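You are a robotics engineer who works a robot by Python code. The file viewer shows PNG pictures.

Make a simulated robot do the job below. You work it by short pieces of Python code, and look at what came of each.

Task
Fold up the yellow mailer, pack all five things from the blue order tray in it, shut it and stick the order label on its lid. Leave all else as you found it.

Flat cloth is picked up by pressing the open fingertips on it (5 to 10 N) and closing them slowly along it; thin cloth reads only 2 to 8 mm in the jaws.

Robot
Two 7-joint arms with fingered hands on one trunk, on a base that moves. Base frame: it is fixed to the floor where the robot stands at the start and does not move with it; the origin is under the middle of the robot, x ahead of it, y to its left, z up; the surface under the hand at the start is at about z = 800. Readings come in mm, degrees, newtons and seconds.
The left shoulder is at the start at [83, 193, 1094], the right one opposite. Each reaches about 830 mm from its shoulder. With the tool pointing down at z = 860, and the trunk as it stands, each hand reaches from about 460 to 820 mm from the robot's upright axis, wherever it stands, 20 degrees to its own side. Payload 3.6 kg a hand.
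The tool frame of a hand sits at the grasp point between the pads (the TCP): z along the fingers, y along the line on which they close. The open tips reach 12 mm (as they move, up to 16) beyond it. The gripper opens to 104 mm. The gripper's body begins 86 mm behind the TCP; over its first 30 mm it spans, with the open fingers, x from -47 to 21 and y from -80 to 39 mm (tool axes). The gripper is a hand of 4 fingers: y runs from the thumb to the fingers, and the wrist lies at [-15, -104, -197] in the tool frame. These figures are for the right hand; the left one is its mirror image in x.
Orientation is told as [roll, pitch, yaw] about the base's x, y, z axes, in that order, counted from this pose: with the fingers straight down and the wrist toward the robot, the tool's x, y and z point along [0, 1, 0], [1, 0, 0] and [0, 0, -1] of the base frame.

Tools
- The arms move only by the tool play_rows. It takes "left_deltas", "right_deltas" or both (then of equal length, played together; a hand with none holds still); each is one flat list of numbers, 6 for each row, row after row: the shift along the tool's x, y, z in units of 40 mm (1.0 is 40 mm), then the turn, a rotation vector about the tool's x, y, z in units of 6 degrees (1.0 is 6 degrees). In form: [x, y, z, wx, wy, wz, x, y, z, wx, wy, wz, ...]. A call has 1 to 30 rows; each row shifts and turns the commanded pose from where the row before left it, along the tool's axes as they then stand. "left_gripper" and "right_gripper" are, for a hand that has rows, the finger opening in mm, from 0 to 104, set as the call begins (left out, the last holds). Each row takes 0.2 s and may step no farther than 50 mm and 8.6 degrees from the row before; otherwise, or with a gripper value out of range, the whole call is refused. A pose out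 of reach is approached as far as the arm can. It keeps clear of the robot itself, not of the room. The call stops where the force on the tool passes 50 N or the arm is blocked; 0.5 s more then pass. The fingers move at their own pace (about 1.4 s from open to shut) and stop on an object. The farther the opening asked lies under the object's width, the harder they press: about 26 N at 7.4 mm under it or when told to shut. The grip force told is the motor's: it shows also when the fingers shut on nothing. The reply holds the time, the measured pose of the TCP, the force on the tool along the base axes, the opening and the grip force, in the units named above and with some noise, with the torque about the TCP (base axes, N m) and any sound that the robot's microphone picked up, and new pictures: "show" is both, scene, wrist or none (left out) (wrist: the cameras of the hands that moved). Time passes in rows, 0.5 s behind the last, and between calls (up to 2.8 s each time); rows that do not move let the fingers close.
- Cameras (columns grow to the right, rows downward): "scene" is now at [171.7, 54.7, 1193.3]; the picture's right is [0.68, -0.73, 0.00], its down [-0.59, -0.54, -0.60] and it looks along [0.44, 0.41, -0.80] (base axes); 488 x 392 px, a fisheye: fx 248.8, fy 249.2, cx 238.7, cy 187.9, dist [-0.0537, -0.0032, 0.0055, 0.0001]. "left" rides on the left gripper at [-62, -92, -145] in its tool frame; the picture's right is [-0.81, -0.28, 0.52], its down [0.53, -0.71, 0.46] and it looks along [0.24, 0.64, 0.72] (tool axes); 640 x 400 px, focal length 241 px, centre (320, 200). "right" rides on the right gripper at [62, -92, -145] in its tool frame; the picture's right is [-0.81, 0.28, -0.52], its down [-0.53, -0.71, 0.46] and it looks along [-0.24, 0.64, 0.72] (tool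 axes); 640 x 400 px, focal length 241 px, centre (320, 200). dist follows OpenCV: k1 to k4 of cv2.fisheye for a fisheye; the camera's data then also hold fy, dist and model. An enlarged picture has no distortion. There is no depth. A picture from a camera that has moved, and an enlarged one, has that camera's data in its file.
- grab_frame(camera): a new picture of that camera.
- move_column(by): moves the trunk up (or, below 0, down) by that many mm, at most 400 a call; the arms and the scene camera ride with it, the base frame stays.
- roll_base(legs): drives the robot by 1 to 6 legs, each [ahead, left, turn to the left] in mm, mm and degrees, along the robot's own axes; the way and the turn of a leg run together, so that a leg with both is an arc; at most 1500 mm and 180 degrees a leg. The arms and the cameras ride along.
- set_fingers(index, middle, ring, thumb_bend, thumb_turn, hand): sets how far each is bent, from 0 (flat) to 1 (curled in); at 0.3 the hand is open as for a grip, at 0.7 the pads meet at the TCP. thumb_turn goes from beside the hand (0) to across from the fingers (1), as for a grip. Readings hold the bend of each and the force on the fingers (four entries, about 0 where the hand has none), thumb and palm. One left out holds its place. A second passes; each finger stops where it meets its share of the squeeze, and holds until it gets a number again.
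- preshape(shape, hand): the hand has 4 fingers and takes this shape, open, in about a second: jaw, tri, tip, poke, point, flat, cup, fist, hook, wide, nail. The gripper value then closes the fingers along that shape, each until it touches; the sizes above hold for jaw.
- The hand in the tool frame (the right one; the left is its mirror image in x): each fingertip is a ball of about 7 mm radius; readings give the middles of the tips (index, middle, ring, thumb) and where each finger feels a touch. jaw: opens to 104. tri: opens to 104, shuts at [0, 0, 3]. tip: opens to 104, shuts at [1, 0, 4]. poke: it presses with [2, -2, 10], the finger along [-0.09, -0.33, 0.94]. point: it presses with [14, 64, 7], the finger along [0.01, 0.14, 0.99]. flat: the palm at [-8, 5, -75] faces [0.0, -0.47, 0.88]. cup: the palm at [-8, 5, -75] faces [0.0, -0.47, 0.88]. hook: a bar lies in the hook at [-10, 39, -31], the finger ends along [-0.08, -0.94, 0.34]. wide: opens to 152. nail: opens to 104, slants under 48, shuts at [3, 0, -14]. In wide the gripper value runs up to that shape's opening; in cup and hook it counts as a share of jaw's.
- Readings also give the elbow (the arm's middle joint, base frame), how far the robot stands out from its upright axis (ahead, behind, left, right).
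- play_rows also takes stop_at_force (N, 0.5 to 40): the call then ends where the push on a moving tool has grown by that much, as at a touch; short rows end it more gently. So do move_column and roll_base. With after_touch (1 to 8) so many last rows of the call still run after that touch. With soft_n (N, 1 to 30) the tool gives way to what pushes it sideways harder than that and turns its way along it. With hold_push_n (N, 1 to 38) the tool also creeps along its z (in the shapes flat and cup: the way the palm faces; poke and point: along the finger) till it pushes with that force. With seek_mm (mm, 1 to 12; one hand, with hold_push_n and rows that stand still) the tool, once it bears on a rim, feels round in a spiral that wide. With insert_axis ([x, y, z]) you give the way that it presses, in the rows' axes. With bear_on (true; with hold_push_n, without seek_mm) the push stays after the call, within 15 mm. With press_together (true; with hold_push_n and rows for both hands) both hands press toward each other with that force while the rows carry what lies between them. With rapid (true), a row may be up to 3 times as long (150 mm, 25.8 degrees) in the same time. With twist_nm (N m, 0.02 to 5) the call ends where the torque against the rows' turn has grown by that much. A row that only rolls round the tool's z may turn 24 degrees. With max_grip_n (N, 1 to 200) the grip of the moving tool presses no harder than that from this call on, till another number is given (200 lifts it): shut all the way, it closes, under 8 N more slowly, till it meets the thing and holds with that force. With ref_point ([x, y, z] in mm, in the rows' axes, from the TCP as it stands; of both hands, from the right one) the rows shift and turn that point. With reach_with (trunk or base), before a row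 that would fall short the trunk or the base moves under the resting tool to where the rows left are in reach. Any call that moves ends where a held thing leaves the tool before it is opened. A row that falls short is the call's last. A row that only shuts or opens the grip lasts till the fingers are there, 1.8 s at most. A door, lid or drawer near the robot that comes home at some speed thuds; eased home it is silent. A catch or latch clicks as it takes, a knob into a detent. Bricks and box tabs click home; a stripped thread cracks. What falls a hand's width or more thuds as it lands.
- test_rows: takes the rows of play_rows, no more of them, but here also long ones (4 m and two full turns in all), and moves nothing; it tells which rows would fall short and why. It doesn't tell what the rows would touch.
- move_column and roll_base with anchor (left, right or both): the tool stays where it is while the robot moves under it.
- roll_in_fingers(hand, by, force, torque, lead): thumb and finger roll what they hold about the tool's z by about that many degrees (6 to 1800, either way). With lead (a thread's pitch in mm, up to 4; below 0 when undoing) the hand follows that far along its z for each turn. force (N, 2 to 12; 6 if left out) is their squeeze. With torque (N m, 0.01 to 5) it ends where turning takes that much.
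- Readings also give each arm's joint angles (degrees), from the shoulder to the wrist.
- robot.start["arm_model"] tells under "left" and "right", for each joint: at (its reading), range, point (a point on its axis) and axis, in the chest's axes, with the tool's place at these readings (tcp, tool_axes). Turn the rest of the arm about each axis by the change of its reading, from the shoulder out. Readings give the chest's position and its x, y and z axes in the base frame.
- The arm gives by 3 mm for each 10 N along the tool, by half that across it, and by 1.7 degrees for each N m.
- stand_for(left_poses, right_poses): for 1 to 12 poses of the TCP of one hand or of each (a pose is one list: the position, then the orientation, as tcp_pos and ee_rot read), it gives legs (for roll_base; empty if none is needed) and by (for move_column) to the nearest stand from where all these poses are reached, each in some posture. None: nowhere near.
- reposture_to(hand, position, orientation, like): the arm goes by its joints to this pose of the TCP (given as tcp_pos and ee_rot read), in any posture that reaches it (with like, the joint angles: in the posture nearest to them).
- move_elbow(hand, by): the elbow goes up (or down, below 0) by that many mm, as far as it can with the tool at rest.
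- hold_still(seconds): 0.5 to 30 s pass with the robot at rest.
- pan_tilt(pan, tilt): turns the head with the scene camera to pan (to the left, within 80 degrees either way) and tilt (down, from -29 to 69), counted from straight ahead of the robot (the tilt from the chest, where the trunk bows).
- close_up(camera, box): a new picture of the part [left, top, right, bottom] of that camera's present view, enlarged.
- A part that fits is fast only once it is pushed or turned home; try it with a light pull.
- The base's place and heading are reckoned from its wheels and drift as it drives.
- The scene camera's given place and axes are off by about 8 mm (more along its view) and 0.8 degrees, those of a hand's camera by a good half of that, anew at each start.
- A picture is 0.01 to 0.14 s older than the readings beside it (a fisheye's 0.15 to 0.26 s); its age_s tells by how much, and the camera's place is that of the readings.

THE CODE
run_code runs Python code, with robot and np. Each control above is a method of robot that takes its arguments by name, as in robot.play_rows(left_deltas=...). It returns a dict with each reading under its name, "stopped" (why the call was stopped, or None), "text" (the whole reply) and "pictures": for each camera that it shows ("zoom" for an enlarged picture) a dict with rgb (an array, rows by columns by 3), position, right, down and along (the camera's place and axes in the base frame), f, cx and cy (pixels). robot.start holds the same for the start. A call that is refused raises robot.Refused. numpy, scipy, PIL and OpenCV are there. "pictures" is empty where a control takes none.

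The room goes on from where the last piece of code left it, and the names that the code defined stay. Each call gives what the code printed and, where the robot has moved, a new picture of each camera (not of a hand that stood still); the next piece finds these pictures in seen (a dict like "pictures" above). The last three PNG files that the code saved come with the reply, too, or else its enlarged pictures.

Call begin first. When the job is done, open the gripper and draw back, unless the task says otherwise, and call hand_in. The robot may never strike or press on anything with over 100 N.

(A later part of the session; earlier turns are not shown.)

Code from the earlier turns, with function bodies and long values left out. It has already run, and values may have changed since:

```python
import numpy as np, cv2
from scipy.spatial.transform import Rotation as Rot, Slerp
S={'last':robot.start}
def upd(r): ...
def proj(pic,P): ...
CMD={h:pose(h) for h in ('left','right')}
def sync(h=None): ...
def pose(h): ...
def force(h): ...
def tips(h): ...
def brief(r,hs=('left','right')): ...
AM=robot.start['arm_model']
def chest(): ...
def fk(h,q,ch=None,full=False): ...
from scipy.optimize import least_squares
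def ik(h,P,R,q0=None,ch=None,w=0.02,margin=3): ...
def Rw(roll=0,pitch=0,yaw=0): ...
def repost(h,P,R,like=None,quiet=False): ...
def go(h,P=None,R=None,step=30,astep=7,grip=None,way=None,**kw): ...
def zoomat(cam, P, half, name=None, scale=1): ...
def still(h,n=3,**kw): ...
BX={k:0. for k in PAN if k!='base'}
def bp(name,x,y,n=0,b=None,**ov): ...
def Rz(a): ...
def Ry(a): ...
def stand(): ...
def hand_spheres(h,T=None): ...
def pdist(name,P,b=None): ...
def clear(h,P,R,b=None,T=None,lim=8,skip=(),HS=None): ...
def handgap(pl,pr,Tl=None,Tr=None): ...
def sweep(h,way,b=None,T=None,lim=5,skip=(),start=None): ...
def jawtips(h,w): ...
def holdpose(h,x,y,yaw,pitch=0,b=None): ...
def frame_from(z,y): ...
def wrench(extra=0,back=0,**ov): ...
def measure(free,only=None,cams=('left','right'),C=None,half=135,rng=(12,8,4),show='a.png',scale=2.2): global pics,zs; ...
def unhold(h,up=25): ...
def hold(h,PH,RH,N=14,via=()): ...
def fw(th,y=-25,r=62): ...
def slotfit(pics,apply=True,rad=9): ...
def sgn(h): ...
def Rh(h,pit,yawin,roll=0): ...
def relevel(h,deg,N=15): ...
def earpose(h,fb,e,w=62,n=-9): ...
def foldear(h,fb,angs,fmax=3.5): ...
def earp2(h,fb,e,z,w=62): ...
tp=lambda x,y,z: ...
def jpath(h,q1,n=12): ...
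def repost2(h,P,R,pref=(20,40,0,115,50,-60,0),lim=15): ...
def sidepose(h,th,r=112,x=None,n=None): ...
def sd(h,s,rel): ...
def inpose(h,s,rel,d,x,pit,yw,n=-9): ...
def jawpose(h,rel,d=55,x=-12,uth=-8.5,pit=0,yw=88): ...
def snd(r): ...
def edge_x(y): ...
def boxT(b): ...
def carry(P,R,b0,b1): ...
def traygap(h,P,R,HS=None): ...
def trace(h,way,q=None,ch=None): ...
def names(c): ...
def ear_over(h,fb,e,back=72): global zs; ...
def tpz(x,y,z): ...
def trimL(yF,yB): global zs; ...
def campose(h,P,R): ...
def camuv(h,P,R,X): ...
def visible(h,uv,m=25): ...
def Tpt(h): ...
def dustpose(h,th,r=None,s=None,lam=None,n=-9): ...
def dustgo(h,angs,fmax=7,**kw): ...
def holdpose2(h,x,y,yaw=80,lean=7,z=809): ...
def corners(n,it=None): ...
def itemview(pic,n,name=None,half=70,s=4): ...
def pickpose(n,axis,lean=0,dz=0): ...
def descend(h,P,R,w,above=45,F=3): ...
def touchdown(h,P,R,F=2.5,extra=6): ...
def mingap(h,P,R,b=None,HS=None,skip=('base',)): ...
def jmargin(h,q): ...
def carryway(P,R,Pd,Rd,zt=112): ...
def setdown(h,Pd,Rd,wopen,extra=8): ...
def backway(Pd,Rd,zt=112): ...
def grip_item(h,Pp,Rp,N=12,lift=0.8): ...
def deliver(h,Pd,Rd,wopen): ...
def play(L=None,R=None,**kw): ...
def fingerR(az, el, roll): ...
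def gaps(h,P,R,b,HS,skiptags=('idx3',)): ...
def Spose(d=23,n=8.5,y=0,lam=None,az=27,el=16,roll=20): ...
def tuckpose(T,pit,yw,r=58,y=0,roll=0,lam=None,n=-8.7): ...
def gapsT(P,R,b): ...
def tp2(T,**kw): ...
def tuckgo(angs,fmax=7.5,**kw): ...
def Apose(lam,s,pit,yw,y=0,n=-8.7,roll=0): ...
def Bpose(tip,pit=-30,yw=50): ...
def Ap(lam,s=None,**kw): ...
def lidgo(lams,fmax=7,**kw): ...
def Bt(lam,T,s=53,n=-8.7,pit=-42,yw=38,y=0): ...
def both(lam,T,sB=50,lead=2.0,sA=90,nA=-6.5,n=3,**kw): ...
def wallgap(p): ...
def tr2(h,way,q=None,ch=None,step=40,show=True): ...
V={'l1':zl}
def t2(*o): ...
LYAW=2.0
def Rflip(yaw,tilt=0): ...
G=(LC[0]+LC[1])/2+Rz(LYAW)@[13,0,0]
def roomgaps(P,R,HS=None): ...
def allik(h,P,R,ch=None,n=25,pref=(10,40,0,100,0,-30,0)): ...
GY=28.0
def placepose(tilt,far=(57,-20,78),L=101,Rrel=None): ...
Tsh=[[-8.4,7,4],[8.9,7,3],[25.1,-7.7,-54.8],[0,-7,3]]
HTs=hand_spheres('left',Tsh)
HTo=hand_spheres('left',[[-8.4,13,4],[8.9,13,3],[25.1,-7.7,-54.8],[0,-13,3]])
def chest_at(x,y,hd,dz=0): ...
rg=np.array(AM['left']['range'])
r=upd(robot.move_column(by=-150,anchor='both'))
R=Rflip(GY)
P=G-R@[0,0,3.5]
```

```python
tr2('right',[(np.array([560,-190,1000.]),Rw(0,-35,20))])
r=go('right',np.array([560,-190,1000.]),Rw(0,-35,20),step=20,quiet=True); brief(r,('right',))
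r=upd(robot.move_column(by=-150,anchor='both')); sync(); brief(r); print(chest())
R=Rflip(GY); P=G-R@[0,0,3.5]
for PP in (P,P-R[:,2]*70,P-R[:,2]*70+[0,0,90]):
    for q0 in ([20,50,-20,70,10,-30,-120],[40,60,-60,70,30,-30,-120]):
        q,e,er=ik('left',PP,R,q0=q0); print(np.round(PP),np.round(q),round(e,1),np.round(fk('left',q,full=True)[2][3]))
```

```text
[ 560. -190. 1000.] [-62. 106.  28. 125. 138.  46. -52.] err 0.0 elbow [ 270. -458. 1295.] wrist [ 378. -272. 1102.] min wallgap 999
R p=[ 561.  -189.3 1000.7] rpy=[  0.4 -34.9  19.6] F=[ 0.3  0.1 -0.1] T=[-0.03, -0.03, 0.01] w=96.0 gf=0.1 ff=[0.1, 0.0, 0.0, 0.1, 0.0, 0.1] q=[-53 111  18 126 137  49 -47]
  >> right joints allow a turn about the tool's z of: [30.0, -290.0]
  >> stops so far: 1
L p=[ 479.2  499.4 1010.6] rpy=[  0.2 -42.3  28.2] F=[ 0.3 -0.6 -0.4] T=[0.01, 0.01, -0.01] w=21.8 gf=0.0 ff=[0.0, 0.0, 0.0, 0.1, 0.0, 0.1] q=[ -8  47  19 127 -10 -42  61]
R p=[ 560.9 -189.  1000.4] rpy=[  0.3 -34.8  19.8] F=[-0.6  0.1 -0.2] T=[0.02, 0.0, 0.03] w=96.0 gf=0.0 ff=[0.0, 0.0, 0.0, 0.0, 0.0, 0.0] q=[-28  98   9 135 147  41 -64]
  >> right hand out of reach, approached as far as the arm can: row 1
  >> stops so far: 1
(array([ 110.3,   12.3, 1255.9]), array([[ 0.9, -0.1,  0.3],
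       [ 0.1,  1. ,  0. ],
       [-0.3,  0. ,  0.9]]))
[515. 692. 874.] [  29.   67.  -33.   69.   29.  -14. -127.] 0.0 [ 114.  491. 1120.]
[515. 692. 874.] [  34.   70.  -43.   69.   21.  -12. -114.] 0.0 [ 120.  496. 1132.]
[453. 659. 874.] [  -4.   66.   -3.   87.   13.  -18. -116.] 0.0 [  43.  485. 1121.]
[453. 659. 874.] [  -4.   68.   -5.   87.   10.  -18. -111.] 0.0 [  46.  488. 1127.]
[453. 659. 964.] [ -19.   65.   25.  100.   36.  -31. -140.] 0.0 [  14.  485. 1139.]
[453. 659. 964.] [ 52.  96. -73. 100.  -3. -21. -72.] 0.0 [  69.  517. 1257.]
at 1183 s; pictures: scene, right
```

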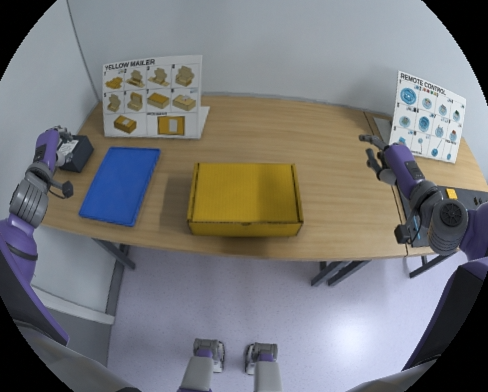

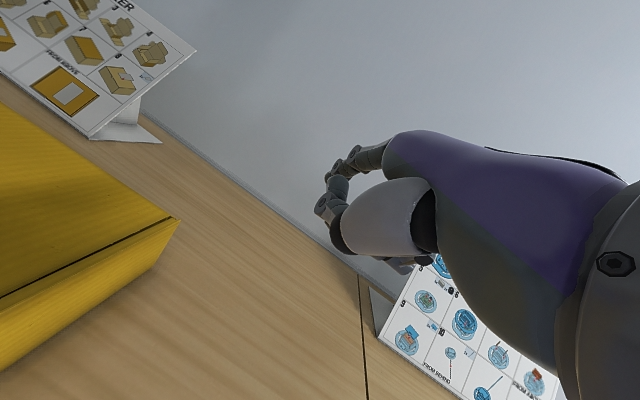

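```python
ok=repost2('right',np.array([590,-190,1010.]),Rw(0,-35,20),pref=(5,45,0,120,30,-40,0))
R=Rflip(GY); PF=np.array([470,560,990.])
q,e,er=ik('left',PF,R,q0=[-10,55,10,105,20,-30,-120]); print(np.round(q),e)
q0=np.array(S['last']['left_joint angles'])
for s in np.linspace(0,1,9):
    qq=q0+(q-q0)*s; p,r_,pts,_=fk('left',qq,full=True); print(np.round(p),roomgaps(p,r_),round(wallgap(pts[3])))
```

```text
target q [  7.7  39.9   9.5 130.5  34.5 -43.   10.7] 0.0
path box [ 534.1 -190.   999.3] [ 590.  -128.7 1065.2]
R p=[ 589.8 -189.9 1010.2] rpy=[  0.1 -35.2  20.1] F=[-0.1 -0.3  0.3] T=[0.0, 0.01, 0.02] w=96.0 gf=0.0 ff=[0.1, 0.0, 0.0, 0.1, 0.1, 0.0] q=[  7  44   8 130  33 -41  15]
  >> stops so far: 1
[ -15.   64.   20.  120.   21.  -49. -124.] 0.00378564460823386
[ 479.  500. 1010.] {'table': (187, 'th3'), 'wall': (228, 'ring1'), 'printer': (189, 'mid3'), 'bar': (193, 'mid3')} 269
[469. 515. 996.] {'table': (175, 'th3'), 'wall': (224, 'ring1'), 'printer': (175, 'mid3'), 'bar': (179, 'mid3')} 262
[460. 530. 988.] {'table': (171, 'th3'), 'wall': (210, 'th3'), 'printer': (161, 'idx3'), 'bar': (166, 'idx3')} 255
[453. 545. 985.] {'table': (169, 'idx3'), 'wall': (191, 'th3'), 'printer': (150, 'idx3'), 'bar': (154, 'idx3')} 248
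[450. 557. 986.] {'table': (164, 'idx3'), 'wall': (176, 'th3'), 'printer': (143, 'idx3'), 'bar': (146, 'idx3')} 241
[451. 565. 989.] {'table': (157, 'idx1'), 'wall': (168, 'th3'), 'printer': (138, 'idx3'), 'bar': (140, 'idx3')} 235
[456. 568. 992.] {'table': (149, 'idx1'), 'wall': (168, 'th3'), 'printer': (135, 'idx3'), 'bar': (137, 'idx3')} 229
[463. 566. 993.] {'table': (145, 'idx1'), 'wall': (175, 'th3'), 'printer': (132, 'idx3'), 'bar': (134, 'idx3')} 224
[470. 560. 990.] {'table': (143, 'idx1'), 'wall': (168, 'cam'), 'printer': (129, 'idx2'), 'bar': (131, 'idx2')} 219
at 1186 s; pictures: scene, right
```

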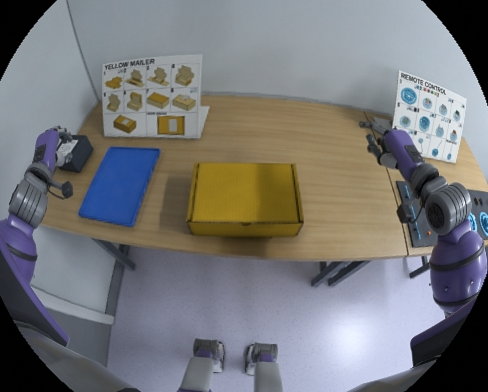

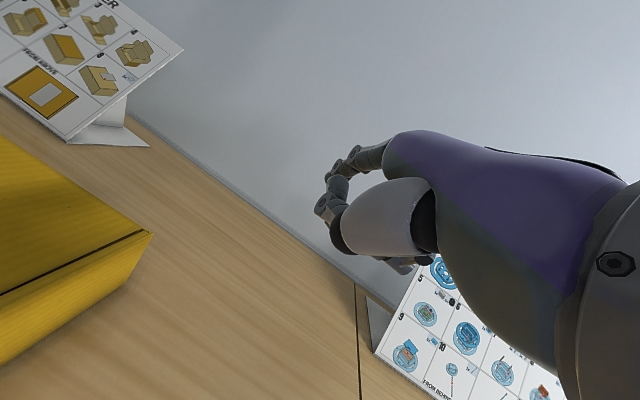

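```python
r=repost('left',PF,Rflip(GY),like=q)
R=Rflip(GY); P=G-R@[0,0,3.5]
way=[(P-R[:,2]*75+[0,0,40],R),(P-R[:,2]*60+[0,0,5],R)]
tr2('left',way); print(roomgaps(*way[0]),roomgaps(*way[1]))
V['l3']=zoomat('left',G+[40,0,0],70,'b.png',2)
if abs(r['left_joint angles'][6]+124)<25:
    r=go('left',way=way,step=18,quiet=True,stop_at_force=6); brief(r,('left',))
    V['l4']=zoomat('left',G+[30,0,0],80,'a.png',2)
```

```text
code208:1: UserWarning: Gimbal lock detected. Setting third angle to zero since it is not possible to uniquely determine all angles.
  r=repost('left',PF,Rflip(GY),like=q)
L p=[470.  559.9 989.3] rpy=[  19.3   89.8 -132.9] F=[-0.1  0.1 -0.3] T=[0.02, 0.0, 0.01] w=21.8 gf=0.1 ff=[0.0, 0.0, 0.0, 0.0, 0.0, 0.0] q=[ -17   66   21  120   21  -48 -121]
  >> stops so far: 1
[462. 664. 879.] [  -1.   63.    0.   86.   24.  -20. -131.] err 0.0 elbow [  44.  480. 1105.] wrist [295. 558. 983.] min wallgap 177
{'table': (67, 'idx1'), 'wall': (69, 'cam'), 'printer': (81, 'mid3'), 'bar': (75, 'mid3')} {'table': (32, 'idx1'), 'wall': (63, 'cam'), 'printer': (64, 'mid3'), 'bar': (59, 'mid3')}
L p=[463.2 665.  878.4] rpy=[  51.9   89.9 -100.3] F=[0.8 0.3 0.2] T=[0.0, 0.0, -0.02] w=21.8 gf=0.0 ff=[0.1, 0.0, 0.0, 0.0, 0.0, 0.0] q=[  -1   65   -2   86   22  -19 -127]
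  >> left joints allow a turn about the tool's z of: [140.0, -90.0]
  >> stops so far: 1
at 1197 s; pictures: scene, left, b.png, a.png
```

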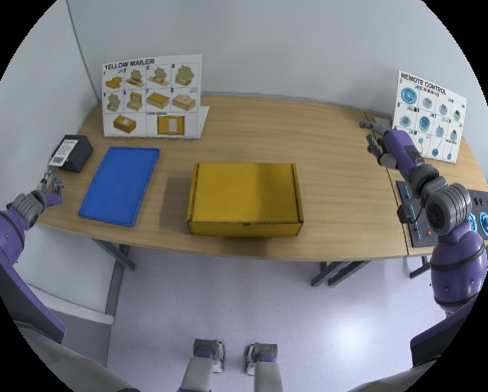

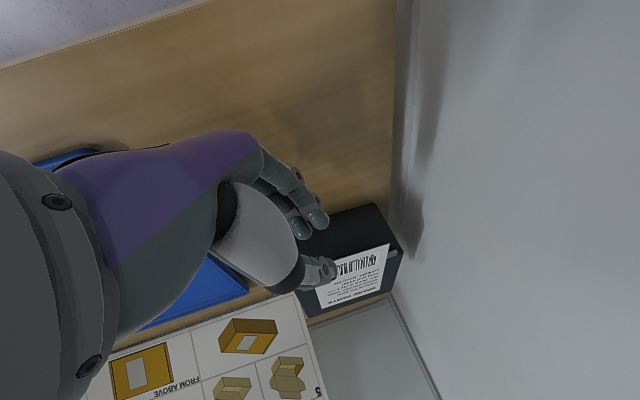

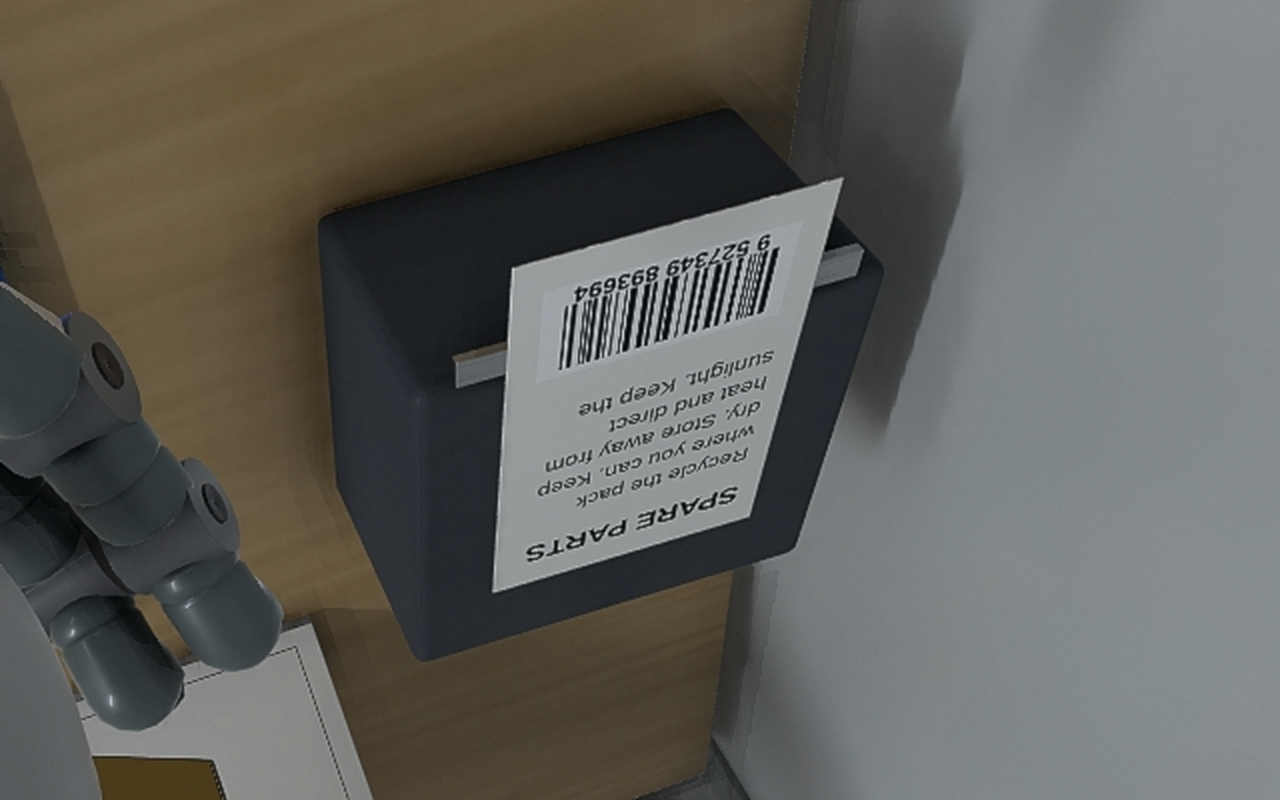

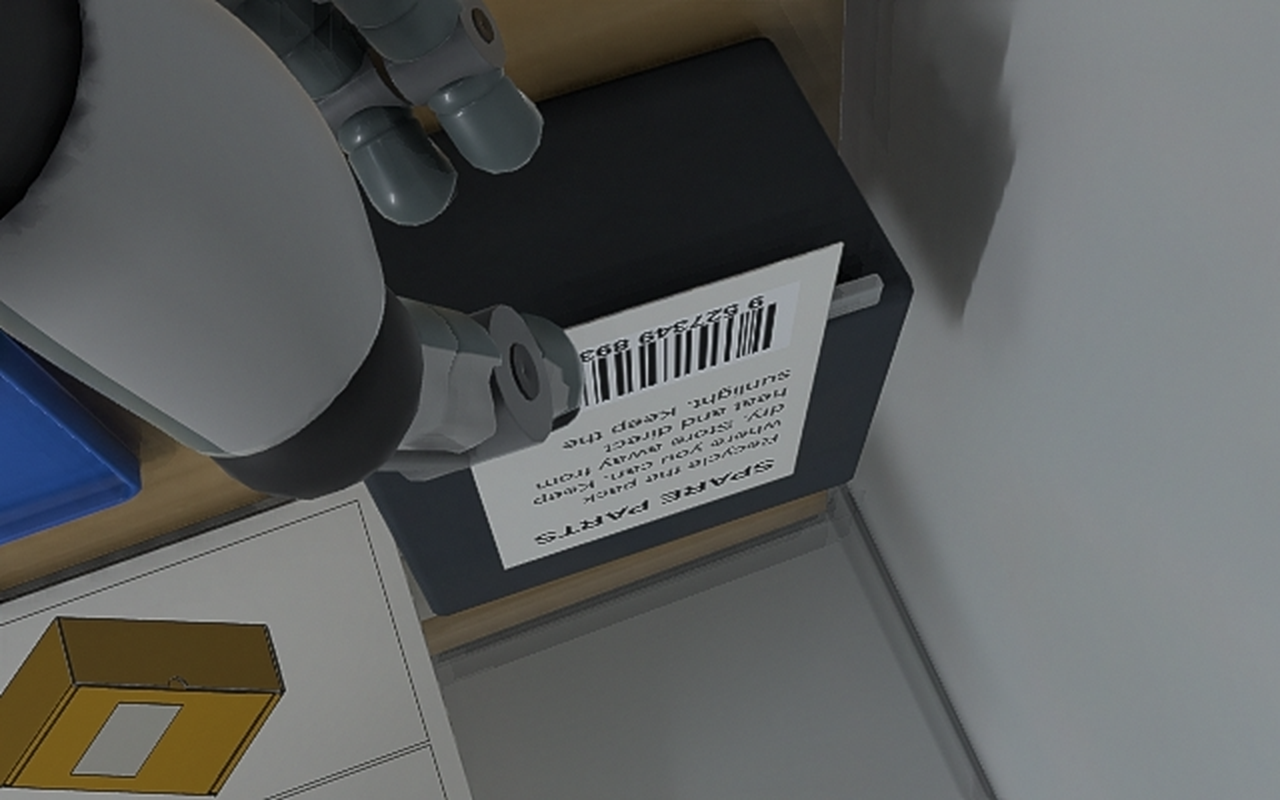

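```python
obs={'FL':[('l3',843,178),('l4',843,242),('l2',351,655)],'FR':[('l3',512,268),('l2',581,684)],'BR':[('l3',493,592),('l4',505,569),('l2',792,259)],'BL':[('l3',750,517),('l4',793,474),('l2',585,292)]}
for k,o in obs.items():
    print(k); t2(*o)
    if len(o)==3: t2(*o[:2])
print('bar'); t2(('l3',863,248),('l4',880,278)); t2(('l3',455,362),('l2',687,577))
def fitlabel(ob,x0=(562,695,874,2)):
    cs={'FL':(-57,38),'FR':(-57,-38),'BR':(57,-38),'BL':(57,38)}
    def f(x):
        return np.concatenate([proj(V[v],x[:3]+Rz(x[3])@[*cs[k],0])[0]-[u/2,w/2] for k,o in ob.items() for v,u,w in o])
    s=least_squares(f,np.array(x0,float)); return np.round(s.x,1),np.round(np.abs(s.fun).max(),1)
for v in ('l2','l3','l4'): print(v,fitlabel({k:[a for a in o if a[0]==v] for k,o in obs.items()}))
print(fitlabel(obs))
T_=tips('left'); print([np.round(proj(V['l4'],t)[0]*2) for t in T_])
```

```text
FL
[502.9 731.2 874.3] [0.5 0.3 0.3]
[501.6 730.6 875.1] [0.2 0.2]
FR
[506.  656.  872.9] [0.3 0.3]
BR
[618.9 658.4 874.6] [0.7 0.3 0.5]
[616.4 658.1 875.5] [0. 0.]
BL
[616.9 734.4 874.7] [0.6 0.4 0.4]
[614.7 733.6 875.8] [0.2 0.2]
bar
[525.8 743.4 873. ] [0.5 0.5]
[532.1 645.5 870.4] [0.5 0.5]
l2 (array([561. , 694. , 874.8,   1.8]), np.float64(0.4))
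l3 (array([560. , 694.7, 874.7,   1.7]), np.float64(0.5))
l4 (array([559.6, 694.2, 875.2,   1.8]), np.float64(0.7))
(array([561. , 694.7, 874.4,   1.7]), np.float64(1.7))
[array([503., 130.]), array([414., 184.]), array([ 72., 258.]), array([528., 375.])]
at 1197 s; pictures: none, as the robot has not moved
```

```python
LYAW=1.8; G=np.array([560,694.5,874.6])+Rz(LYAW)@[-57+12.5,0,0]
R=Rflip(GY); P=G-R@[0,0,3.5]
r=go('left',way=[(P-R[:,2]*30,R)],step=12,quiet=True,stop_at_force=5)
r=go('left',way=[(P,R)],step=6,quiet=True,stop_at_force=3); brief(r,('left',)); print(np.round(tips('left'),1), P)
V['l5']=zoomat('left',G+[10,0,0],60,'a.png',2)
zoomat('right',G,25,'b.png',2)
```

```text
L p=[512.9 691.9 873.8] rpy=[  46.7   89.8 -105.5] F=[ 0.7 -0.2 -0.1] T=[-0.0, -0.04, -0.03] w=21.8 gf=0.1 ff=[0.1, 0.1, 0.0, 0.1, 0.0, 0.0] q=[  26   66  -26   70   35  -15 -136]
  >> left joints allow a turn about the tool's z of: [110.0, 0.0]
  >> stops so far: 1
[[512.6 701.1 854.3]
 [519.8 685.4 854.7]
 [476.1 644.1 881.7]
 [515.7 693.3 893.4]] [512.4 691.5 874.6]
at 1200 s; pictures: scene, left, a.png, b.png
```

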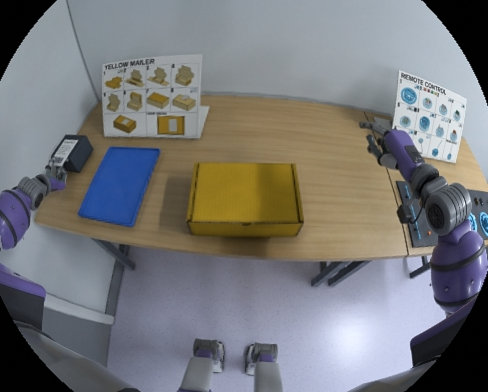

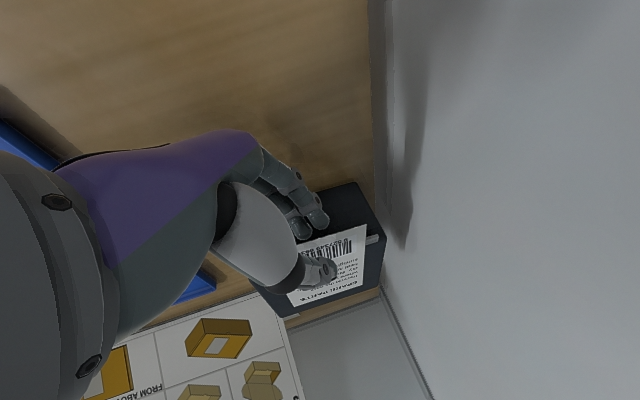

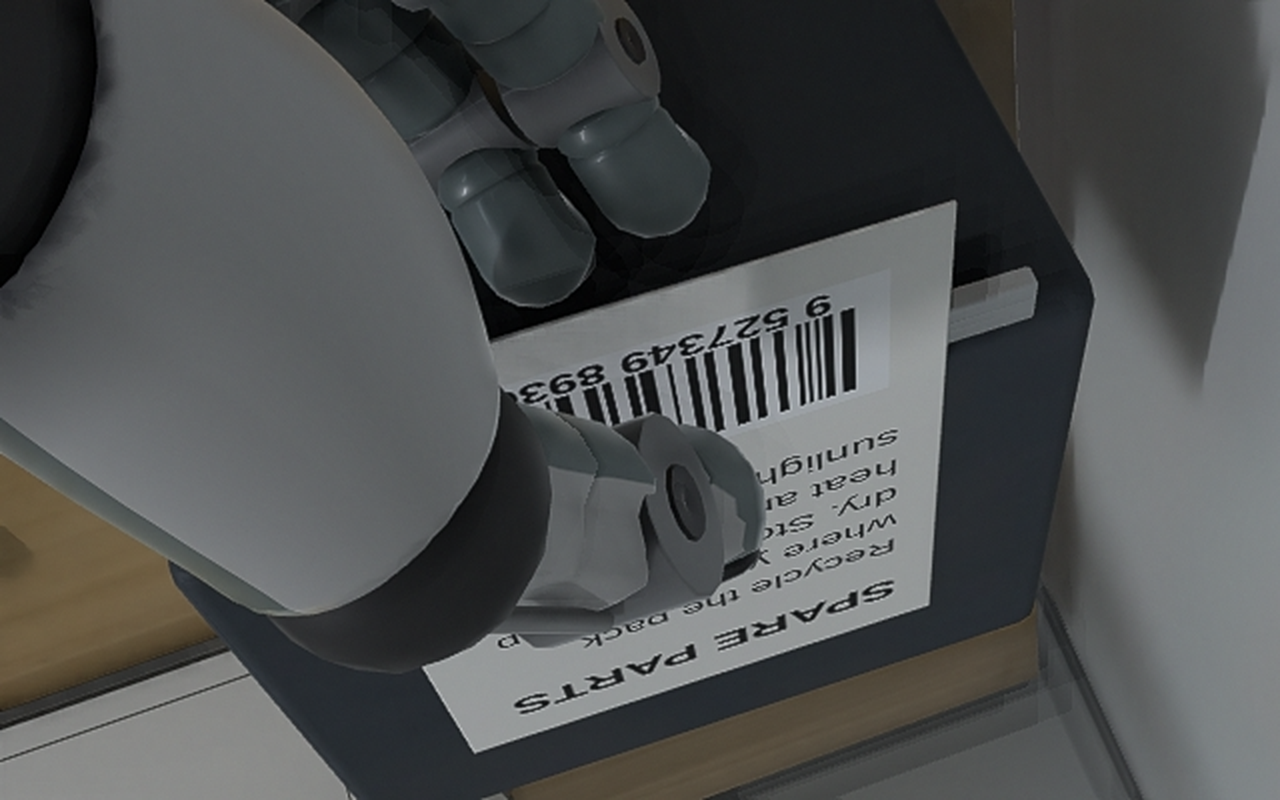

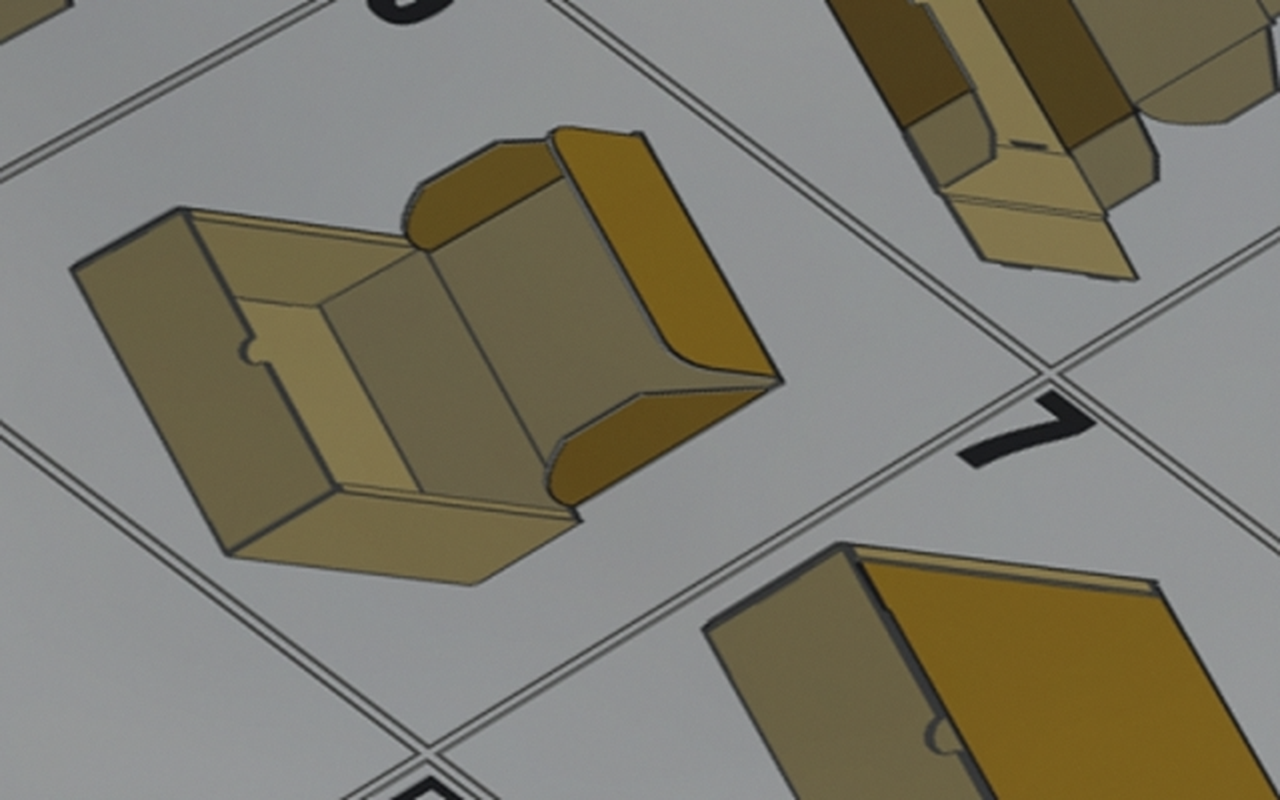

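```python
r=still('left',5,grip=9,quiet=True,max_grip_n=8); print(r['left_grip_width'],r['left_finger forces'],np.round(tips('left'),1).tolist())
zoomat('left',G+[10,0,0],60,'b.png',2)
r=still('left',8,grip=0,quiet=True,max_grip_n=8); brief(r,('left',)); print(r['left_fingertips'])
V['l6']=zoomat('left',G+[10,0,0],60,'a.png',2)
```

```text
10.7 [0.0, 0.0, 0.1, 0.0, 0.0, 0.1] [[511.7, 702.0, 862.5], [520.9, 685.5, 861.9], [476.0, 644.1, 881.8], [515.0, 693.4, 886.5]]
L p=[513.1 692.1 873.9] rpy=[  30.4   89.9 -121.7] F=[ 1.3  0.7 -0.2] T=[0.01, -0.03, -0.01] w=0.1 gf=8.0 ff=[2.6, 2.9, 0.0, 0.0, 5.8, 0.0] q=[  26   66  -26   70   35  -15 -136]
  >> left_mean force: [0.29, 0.59, 0.31]
  >> left_touch: [[-8.9, -1.6, 4.2], [10.3, -1.3, 6.4], -, [0.0, -1.6, 2.7]]
  >> right_mean force: [0.27, 0.02, 0.17]
  >> left joints allow a turn about the tool's z of: [110.0, 0.0]
  >> stops so far: 1
[[-8.5, 4.3, 3.9], [9.1, 3.8, 4.7], [24.9, -4.5, -64.9], [-0.3, -7.5, 1.6]]
at 1204 s; pictures: scene, left, b.png, a.png
```

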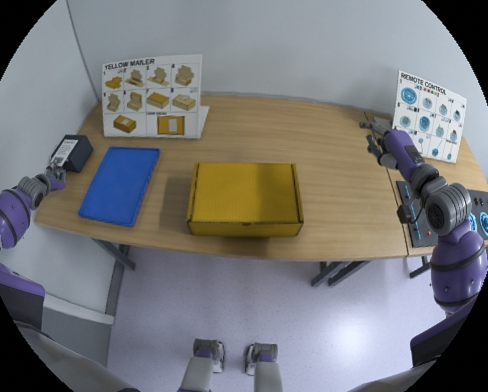

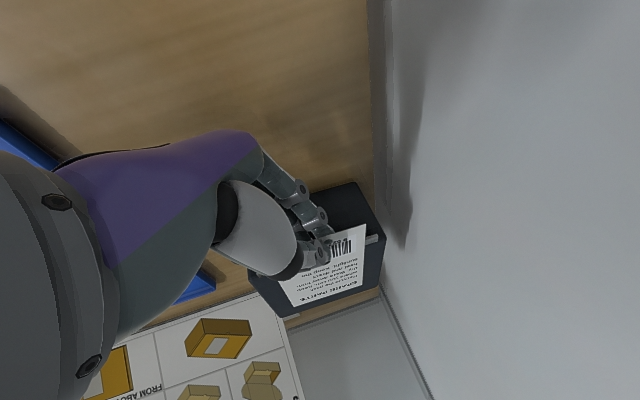

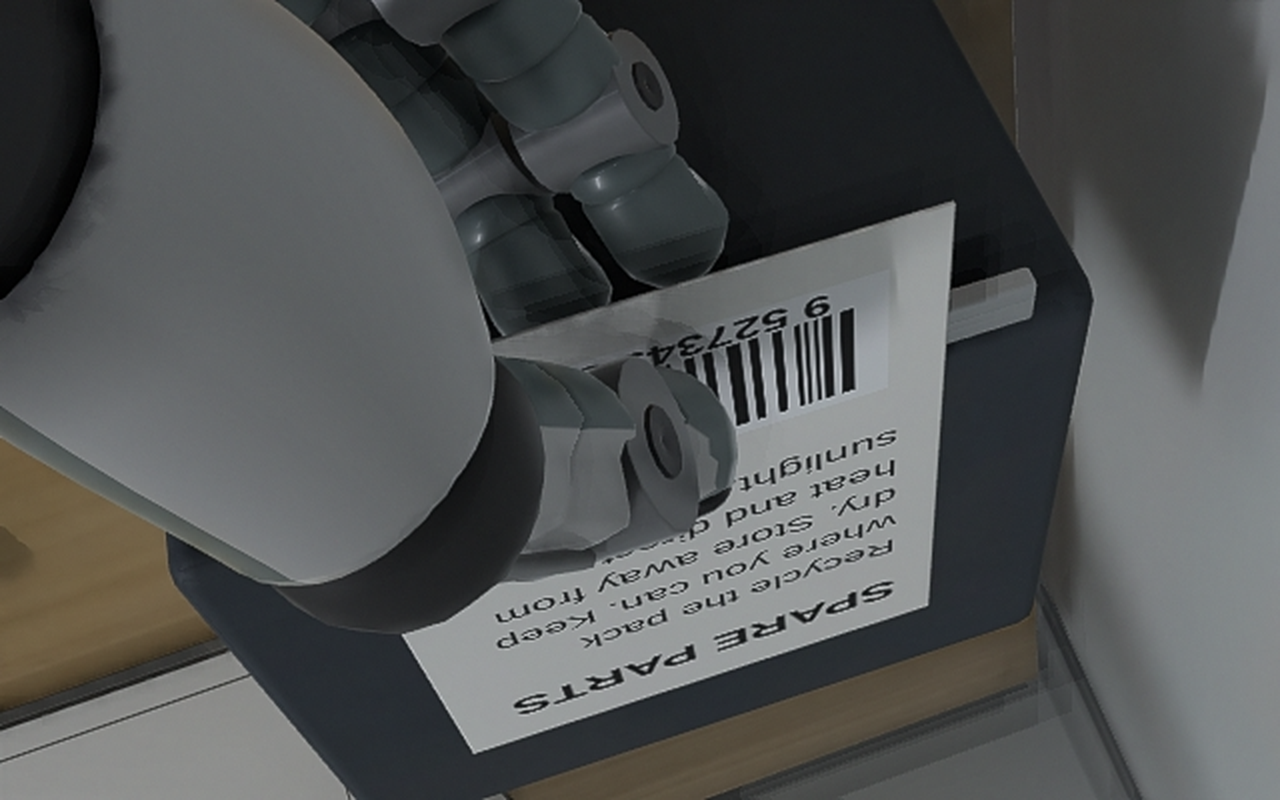

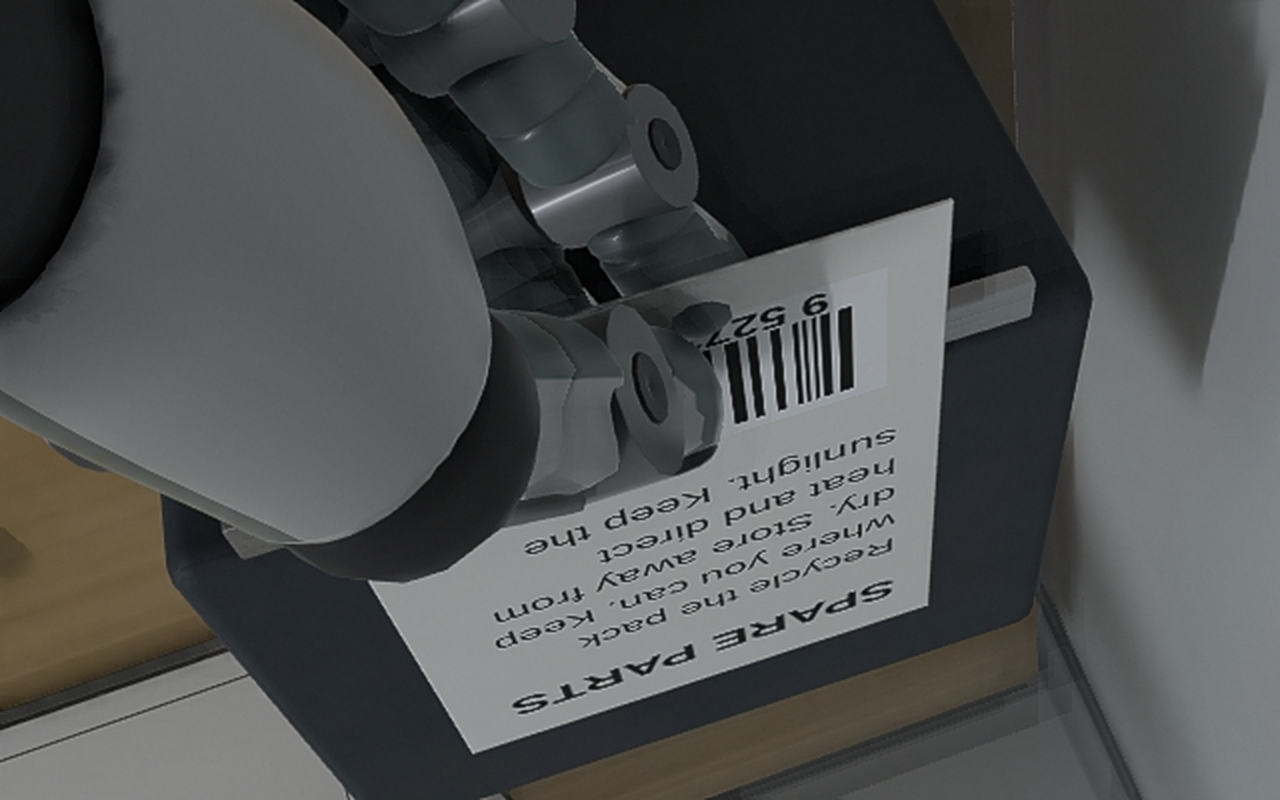

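```python
P0=CMD['left'][0].copy()
for d in ([0,0,3],[0,0,6],[-1,0,10],[-3,0,16]):
    r=go('left',P0+d,step=2,quiet=True,stop_at_force=6); print(d,np.round(pose('left')[0],1),force('left'),r['left_finger forces'],r['left_grip_width'],r['stopped'])
    if r['stopped']: break
V['l7']=zoomat('left',G+[20,0,10],70,'a.png',2)
zoomat('scene',G+[30,0,10],32,'b.png',2)
```

```text
[0, 0, 3] [512.1 690.7 876.1] [-0.2 -1.  -2.4] [3.4, 4.8, 0.0, 0.1, 5.2, 0.1] 0.1 None
[0, 0, 6] [511.6 691.4 877.2] [-0.1 -1.4 -6.1] [4.0, 6.5, 0.1, 0.0, 5.0, 0.1] 0.1 None
[-1, 0, 10] [510.2 691.7 882.4] [-2.2 -1.9 -8.1] [4.2, 8.2, 0.1, 0.1, 4.9, 0.0] 0.1 None
[-3, 0, 16] [510.3 691.7 886. ] [ 0.1 -1.8 -9.5] [3.9, 10.1, 0.0, 0.0, 4.4, 0.0] 0.1 None
at 1208 s; pictures: scene, left, a.png, b.png
```

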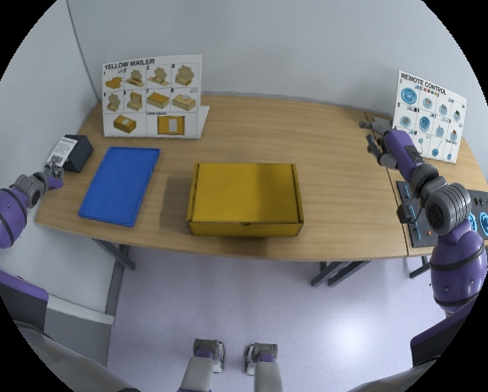

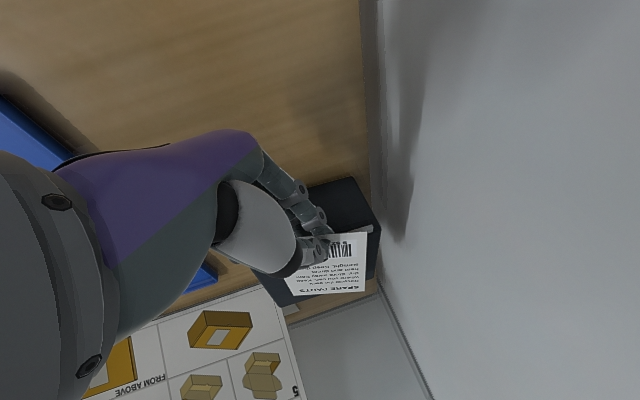

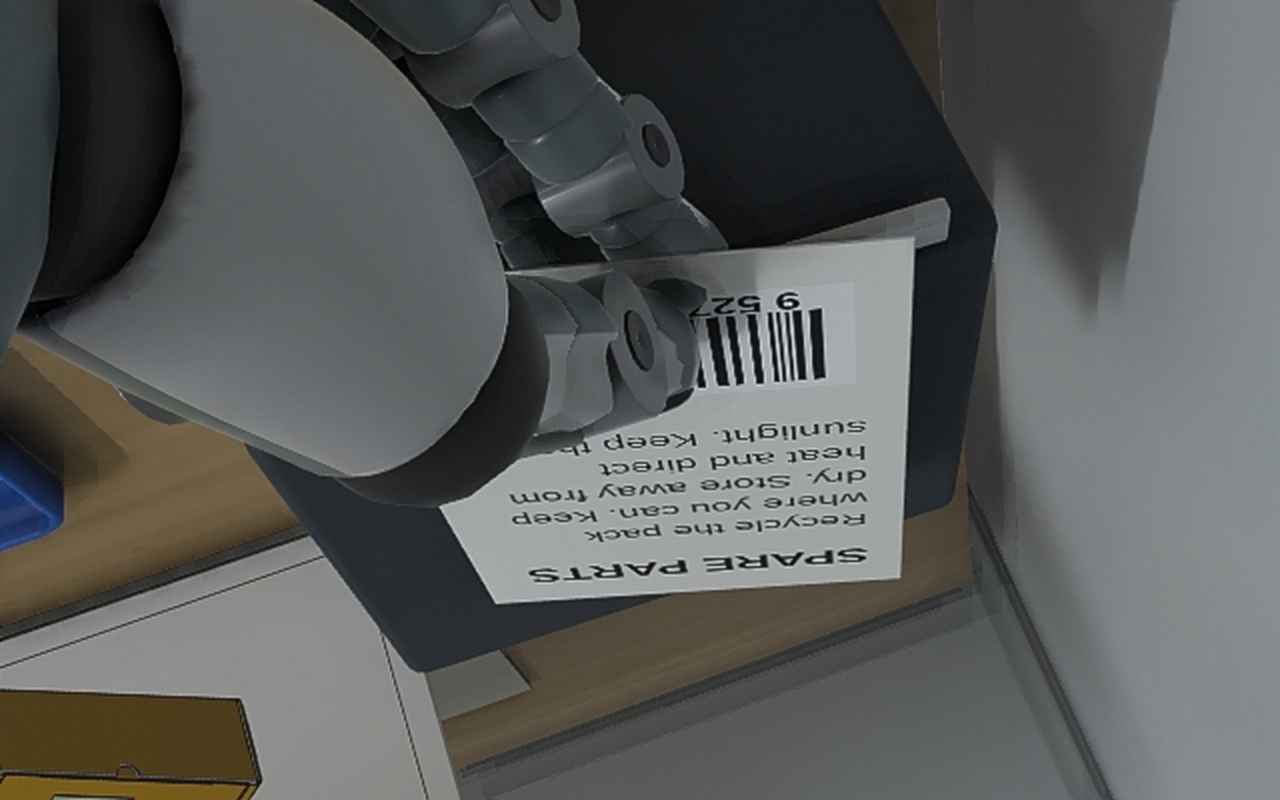

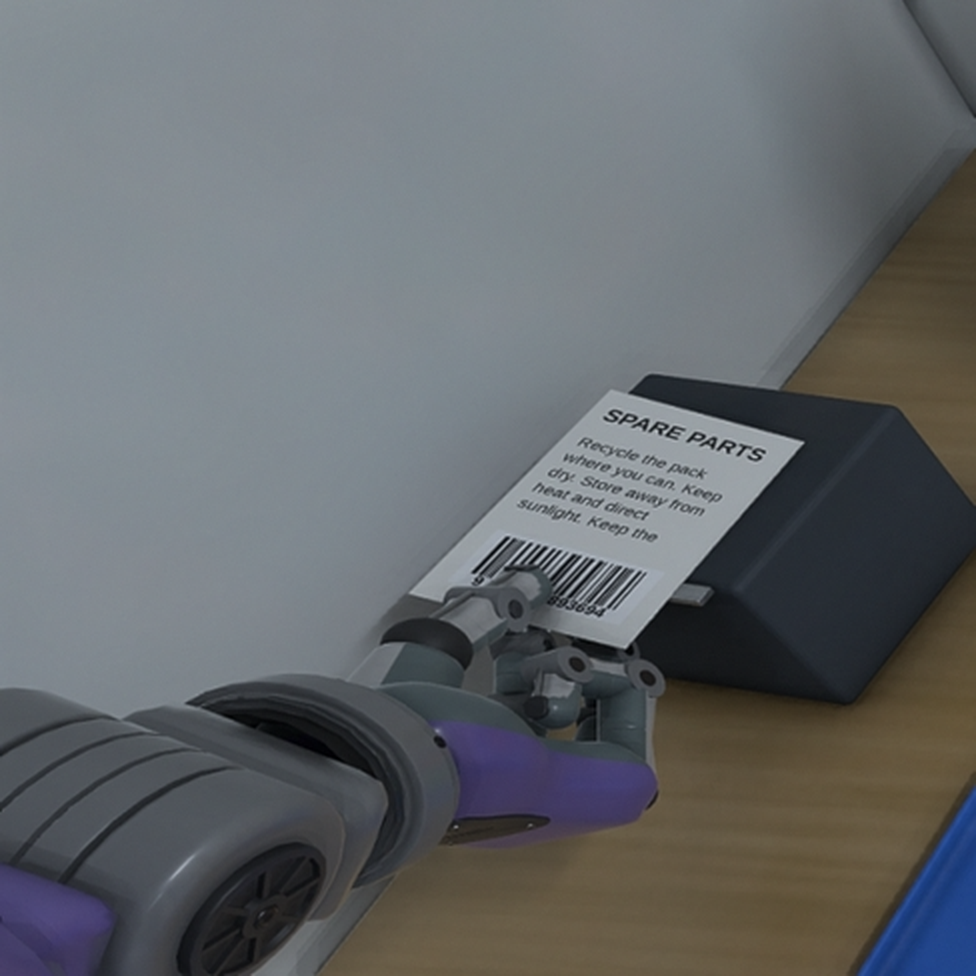

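```python
r=upd(robot.hold_still(seconds=1)); brief(r,('left',)); print(r['left_fingertips'],np.round(tips('left'),1).tolist())
V['s7']=zoomat('scene',G+[30,0,10],32,'b.png',2)
def fit6(ob,x0=(560,695,885,0,0,2)):
    cs={'FL':(-57,38),'FR':(-57,-38),'BR':(57,-38),'BL':(57,38)}
    def f(x):
        Rl=Rot.from_euler('xyz',x[3:],degrees=True).as_matrix()
        return np.concatenate([proj(V[v],x[:3]+Rl@[*cs[k],0])[0]-[u/2,w/2] for k,o in ob.items() for v,u,w in o])
    s=least_squares(f,np.array(x0,float)); x=s.x; Rl=Rot.from_euler('xyz',x[3:],degrees=True).as_matrix()
    print(np.round(x,1),'res',np.round(np.abs(s.fun).max(),1),{k:np.round(x[:3]+Rl@[*c,0]).tolist() for k,c in cs.items()}); return x[:3],Rl
fit6({'FL':[('l7',914,237)],'BL':[('l7',900,577)],'BR':[('l7',497,603)]})
fit6({'FL':[('s7',410,594)],'BL':[('s7',611,390)],'BR':[('s7',804,441)],'FR':[('s7',630,648)]})
fit6({'FL':[('s7',410,594),('l7',914,237)],'BL':[('s7',611,390),('l7',900,577)],'BR':[('s7',804,441),('l7',497,603)],'FR':[('s7',630,648)]})
print(np.round(proj(V['l7'],[526.5,743.5,873])[0]*2), np.round(proj(V['l7'],[650,641,871])[0]*2))
```

```text
L p=[510.2 691.7 886. ] rpy=[   7.4   89.5 -144.7] F=[  0.2  -3.1 -10. ] T=[-0.05, 0.18, -0.08] w=0.1 gf=7.9 ff=[3.9, 10.3, 0.1, 0.0, 4.4, 0.0] q=[  22   67  -22   74   37  -17 -138]
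  >> left_mean force: [0.14, -2.41, -9.56]
  >> left_touch: [[-6.5, 0.7, 3.1], [11.1, 13.7, 16.0], -, [-0.4, 0.5, 2.8]]
  >> right_mean force: [-0.01, 0.12, -0.03]
  >> stops so far: 1
[[-7.6, 4.6, 3.8], [8.1, 15.2, 8.1], [24.5, -5.5, -66.6], [0.8, -5.4, 1.4]] [[510.0, 700.2, 881.4], [521.1, 688.2, 870.7], [462.9, 638.9, 892.1], [511.9, 691.7, 891.4]]
[558.3 694.6 883.3  14.5  -0.4   2.4] res 0.0 {'FL': [500.0, 729.0, 892.0], 'FR': [503.0, 655.0, 873.0], 'BR': [617.0, 660.0, 874.0], 'BL': [614.0, 734.0, 893.0]}
[559.3 691.3 884.3  13.8   0.    3.4] res 0.6 {'FL': [500.0, 725.0, 893.0], 'FR': [505.0, 651.0, 875.0], 'BR': [618.0, 658.0, 875.0], 'BL': [614.0, 731.0, 893.0]}
[561.1 695.1 881.9  14.4  -0.8   2.2] res 1.8 {'FL': [503.0, 730.0, 891.0], 'FR': [506.0, 656.0, 872.0], 'BR': [620.0, 660.0, 873.0], 'BL': [617.0, 734.0, 892.0]}
[942. 207.] [430. 673.]
at 1209 s; pictures: scene, b.png
```

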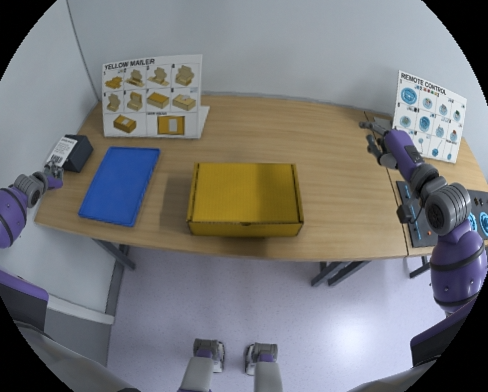

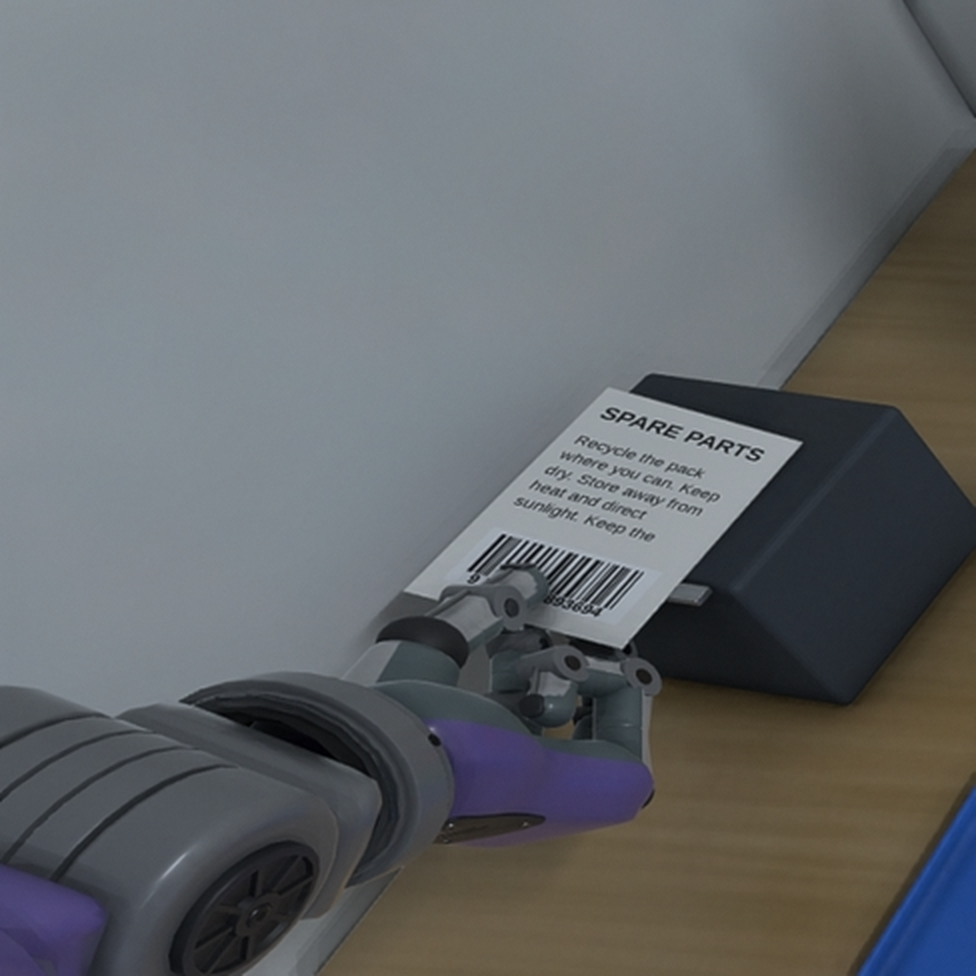

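```python
for d in ([-3,0,10],[-3,0,5],[-4,0,1],[-9,0,1],[-15,0,2],[-17,0,8]):
    r=go('left',P0+d,step=3,quiet=True); print(d,np.round(pose('left')[0],1),force('left'),r['left_finger forces'],r['left_fingertips'][1],r.get('left_touch'))
    if np.linalg.norm(force('left'))>12: break
V['l8']=zoomat('left',G+[10,0,10],70,'a.png',2)
V['s8']=zoomat('scene',G+[30,0,10],32,'b.png',2)
```

```text
[-3, 0, 10] [510.3 691.3 883.7] [ 0.8 -1.4 -6.5] [4.3, 6.7, 0.0, 0.1, 5.1, 0.0] [9.2, 12.0, 6.8] [[-7.1, -0.2, 2.7], [10.8, 11.3, 15.6], None, [0.3, -0.2, 3.4]]
[-3, 0, 5] [510.1 692.5 879.1] [ 1.   0.7 -2.9] [4.5, 3.4, 0.1, 0.0, 5.6, 0.0] [8.5, 8.2, 5.9] [[-8.5, -0.2, 4.5], [11.7, 7.4, 14.2], None, [0.0, -0.1, 2.8]]
[-4, 0, 1] [509.5 691.2 875.2] [ 0.3  0.  -0.1] [5.2, 0.9, 0.0, 0.0, 7.2, 0.0] [8.3, 6.2, 4.1] [[-8.8, -0.2, 2.8], [7.8, -0.5, 3.6], None, [0.6, -0.7, 2.8]]
[-9, 0, 1] [503.5 691.3 875.2] [0.9 0.3 1.4] [5.2, 0.8, 0.0, 0.1, 6.9, 0.0] [9.6, 6.1, 5.0] [[-8.7, 0.4, 3.4], [9.3, 0.0, 3.7], None, [0.5, -1.3, 2.4]]
[-15, 0, 2] [497.8 691.1 875.7] [-0.7 -0.3  1.4] [5.3, 1.0, 0.0, 0.1, 6.8, 0.0] [9.6, 6.1, 5.0] [[-10.0, -0.6, 3.8], [8.8, 0.1, 4.2], None, [-0.2, -0.9, 3.0]]
[-17, 0, 8] [495.5 691.4 880.5] [-0.7  0.2 -0.1] [5.1, 1.6, 0.0, 0.0, 6.8, 0.1] [8.8, 6.9, 4.6] [[-7.3, -1.6, 1.6], [10.2, 2.3, 3.9], None, [0.2, -1.4, 3.2]]
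at 1214 s; pictures: scene, left, a.png, b.png
```

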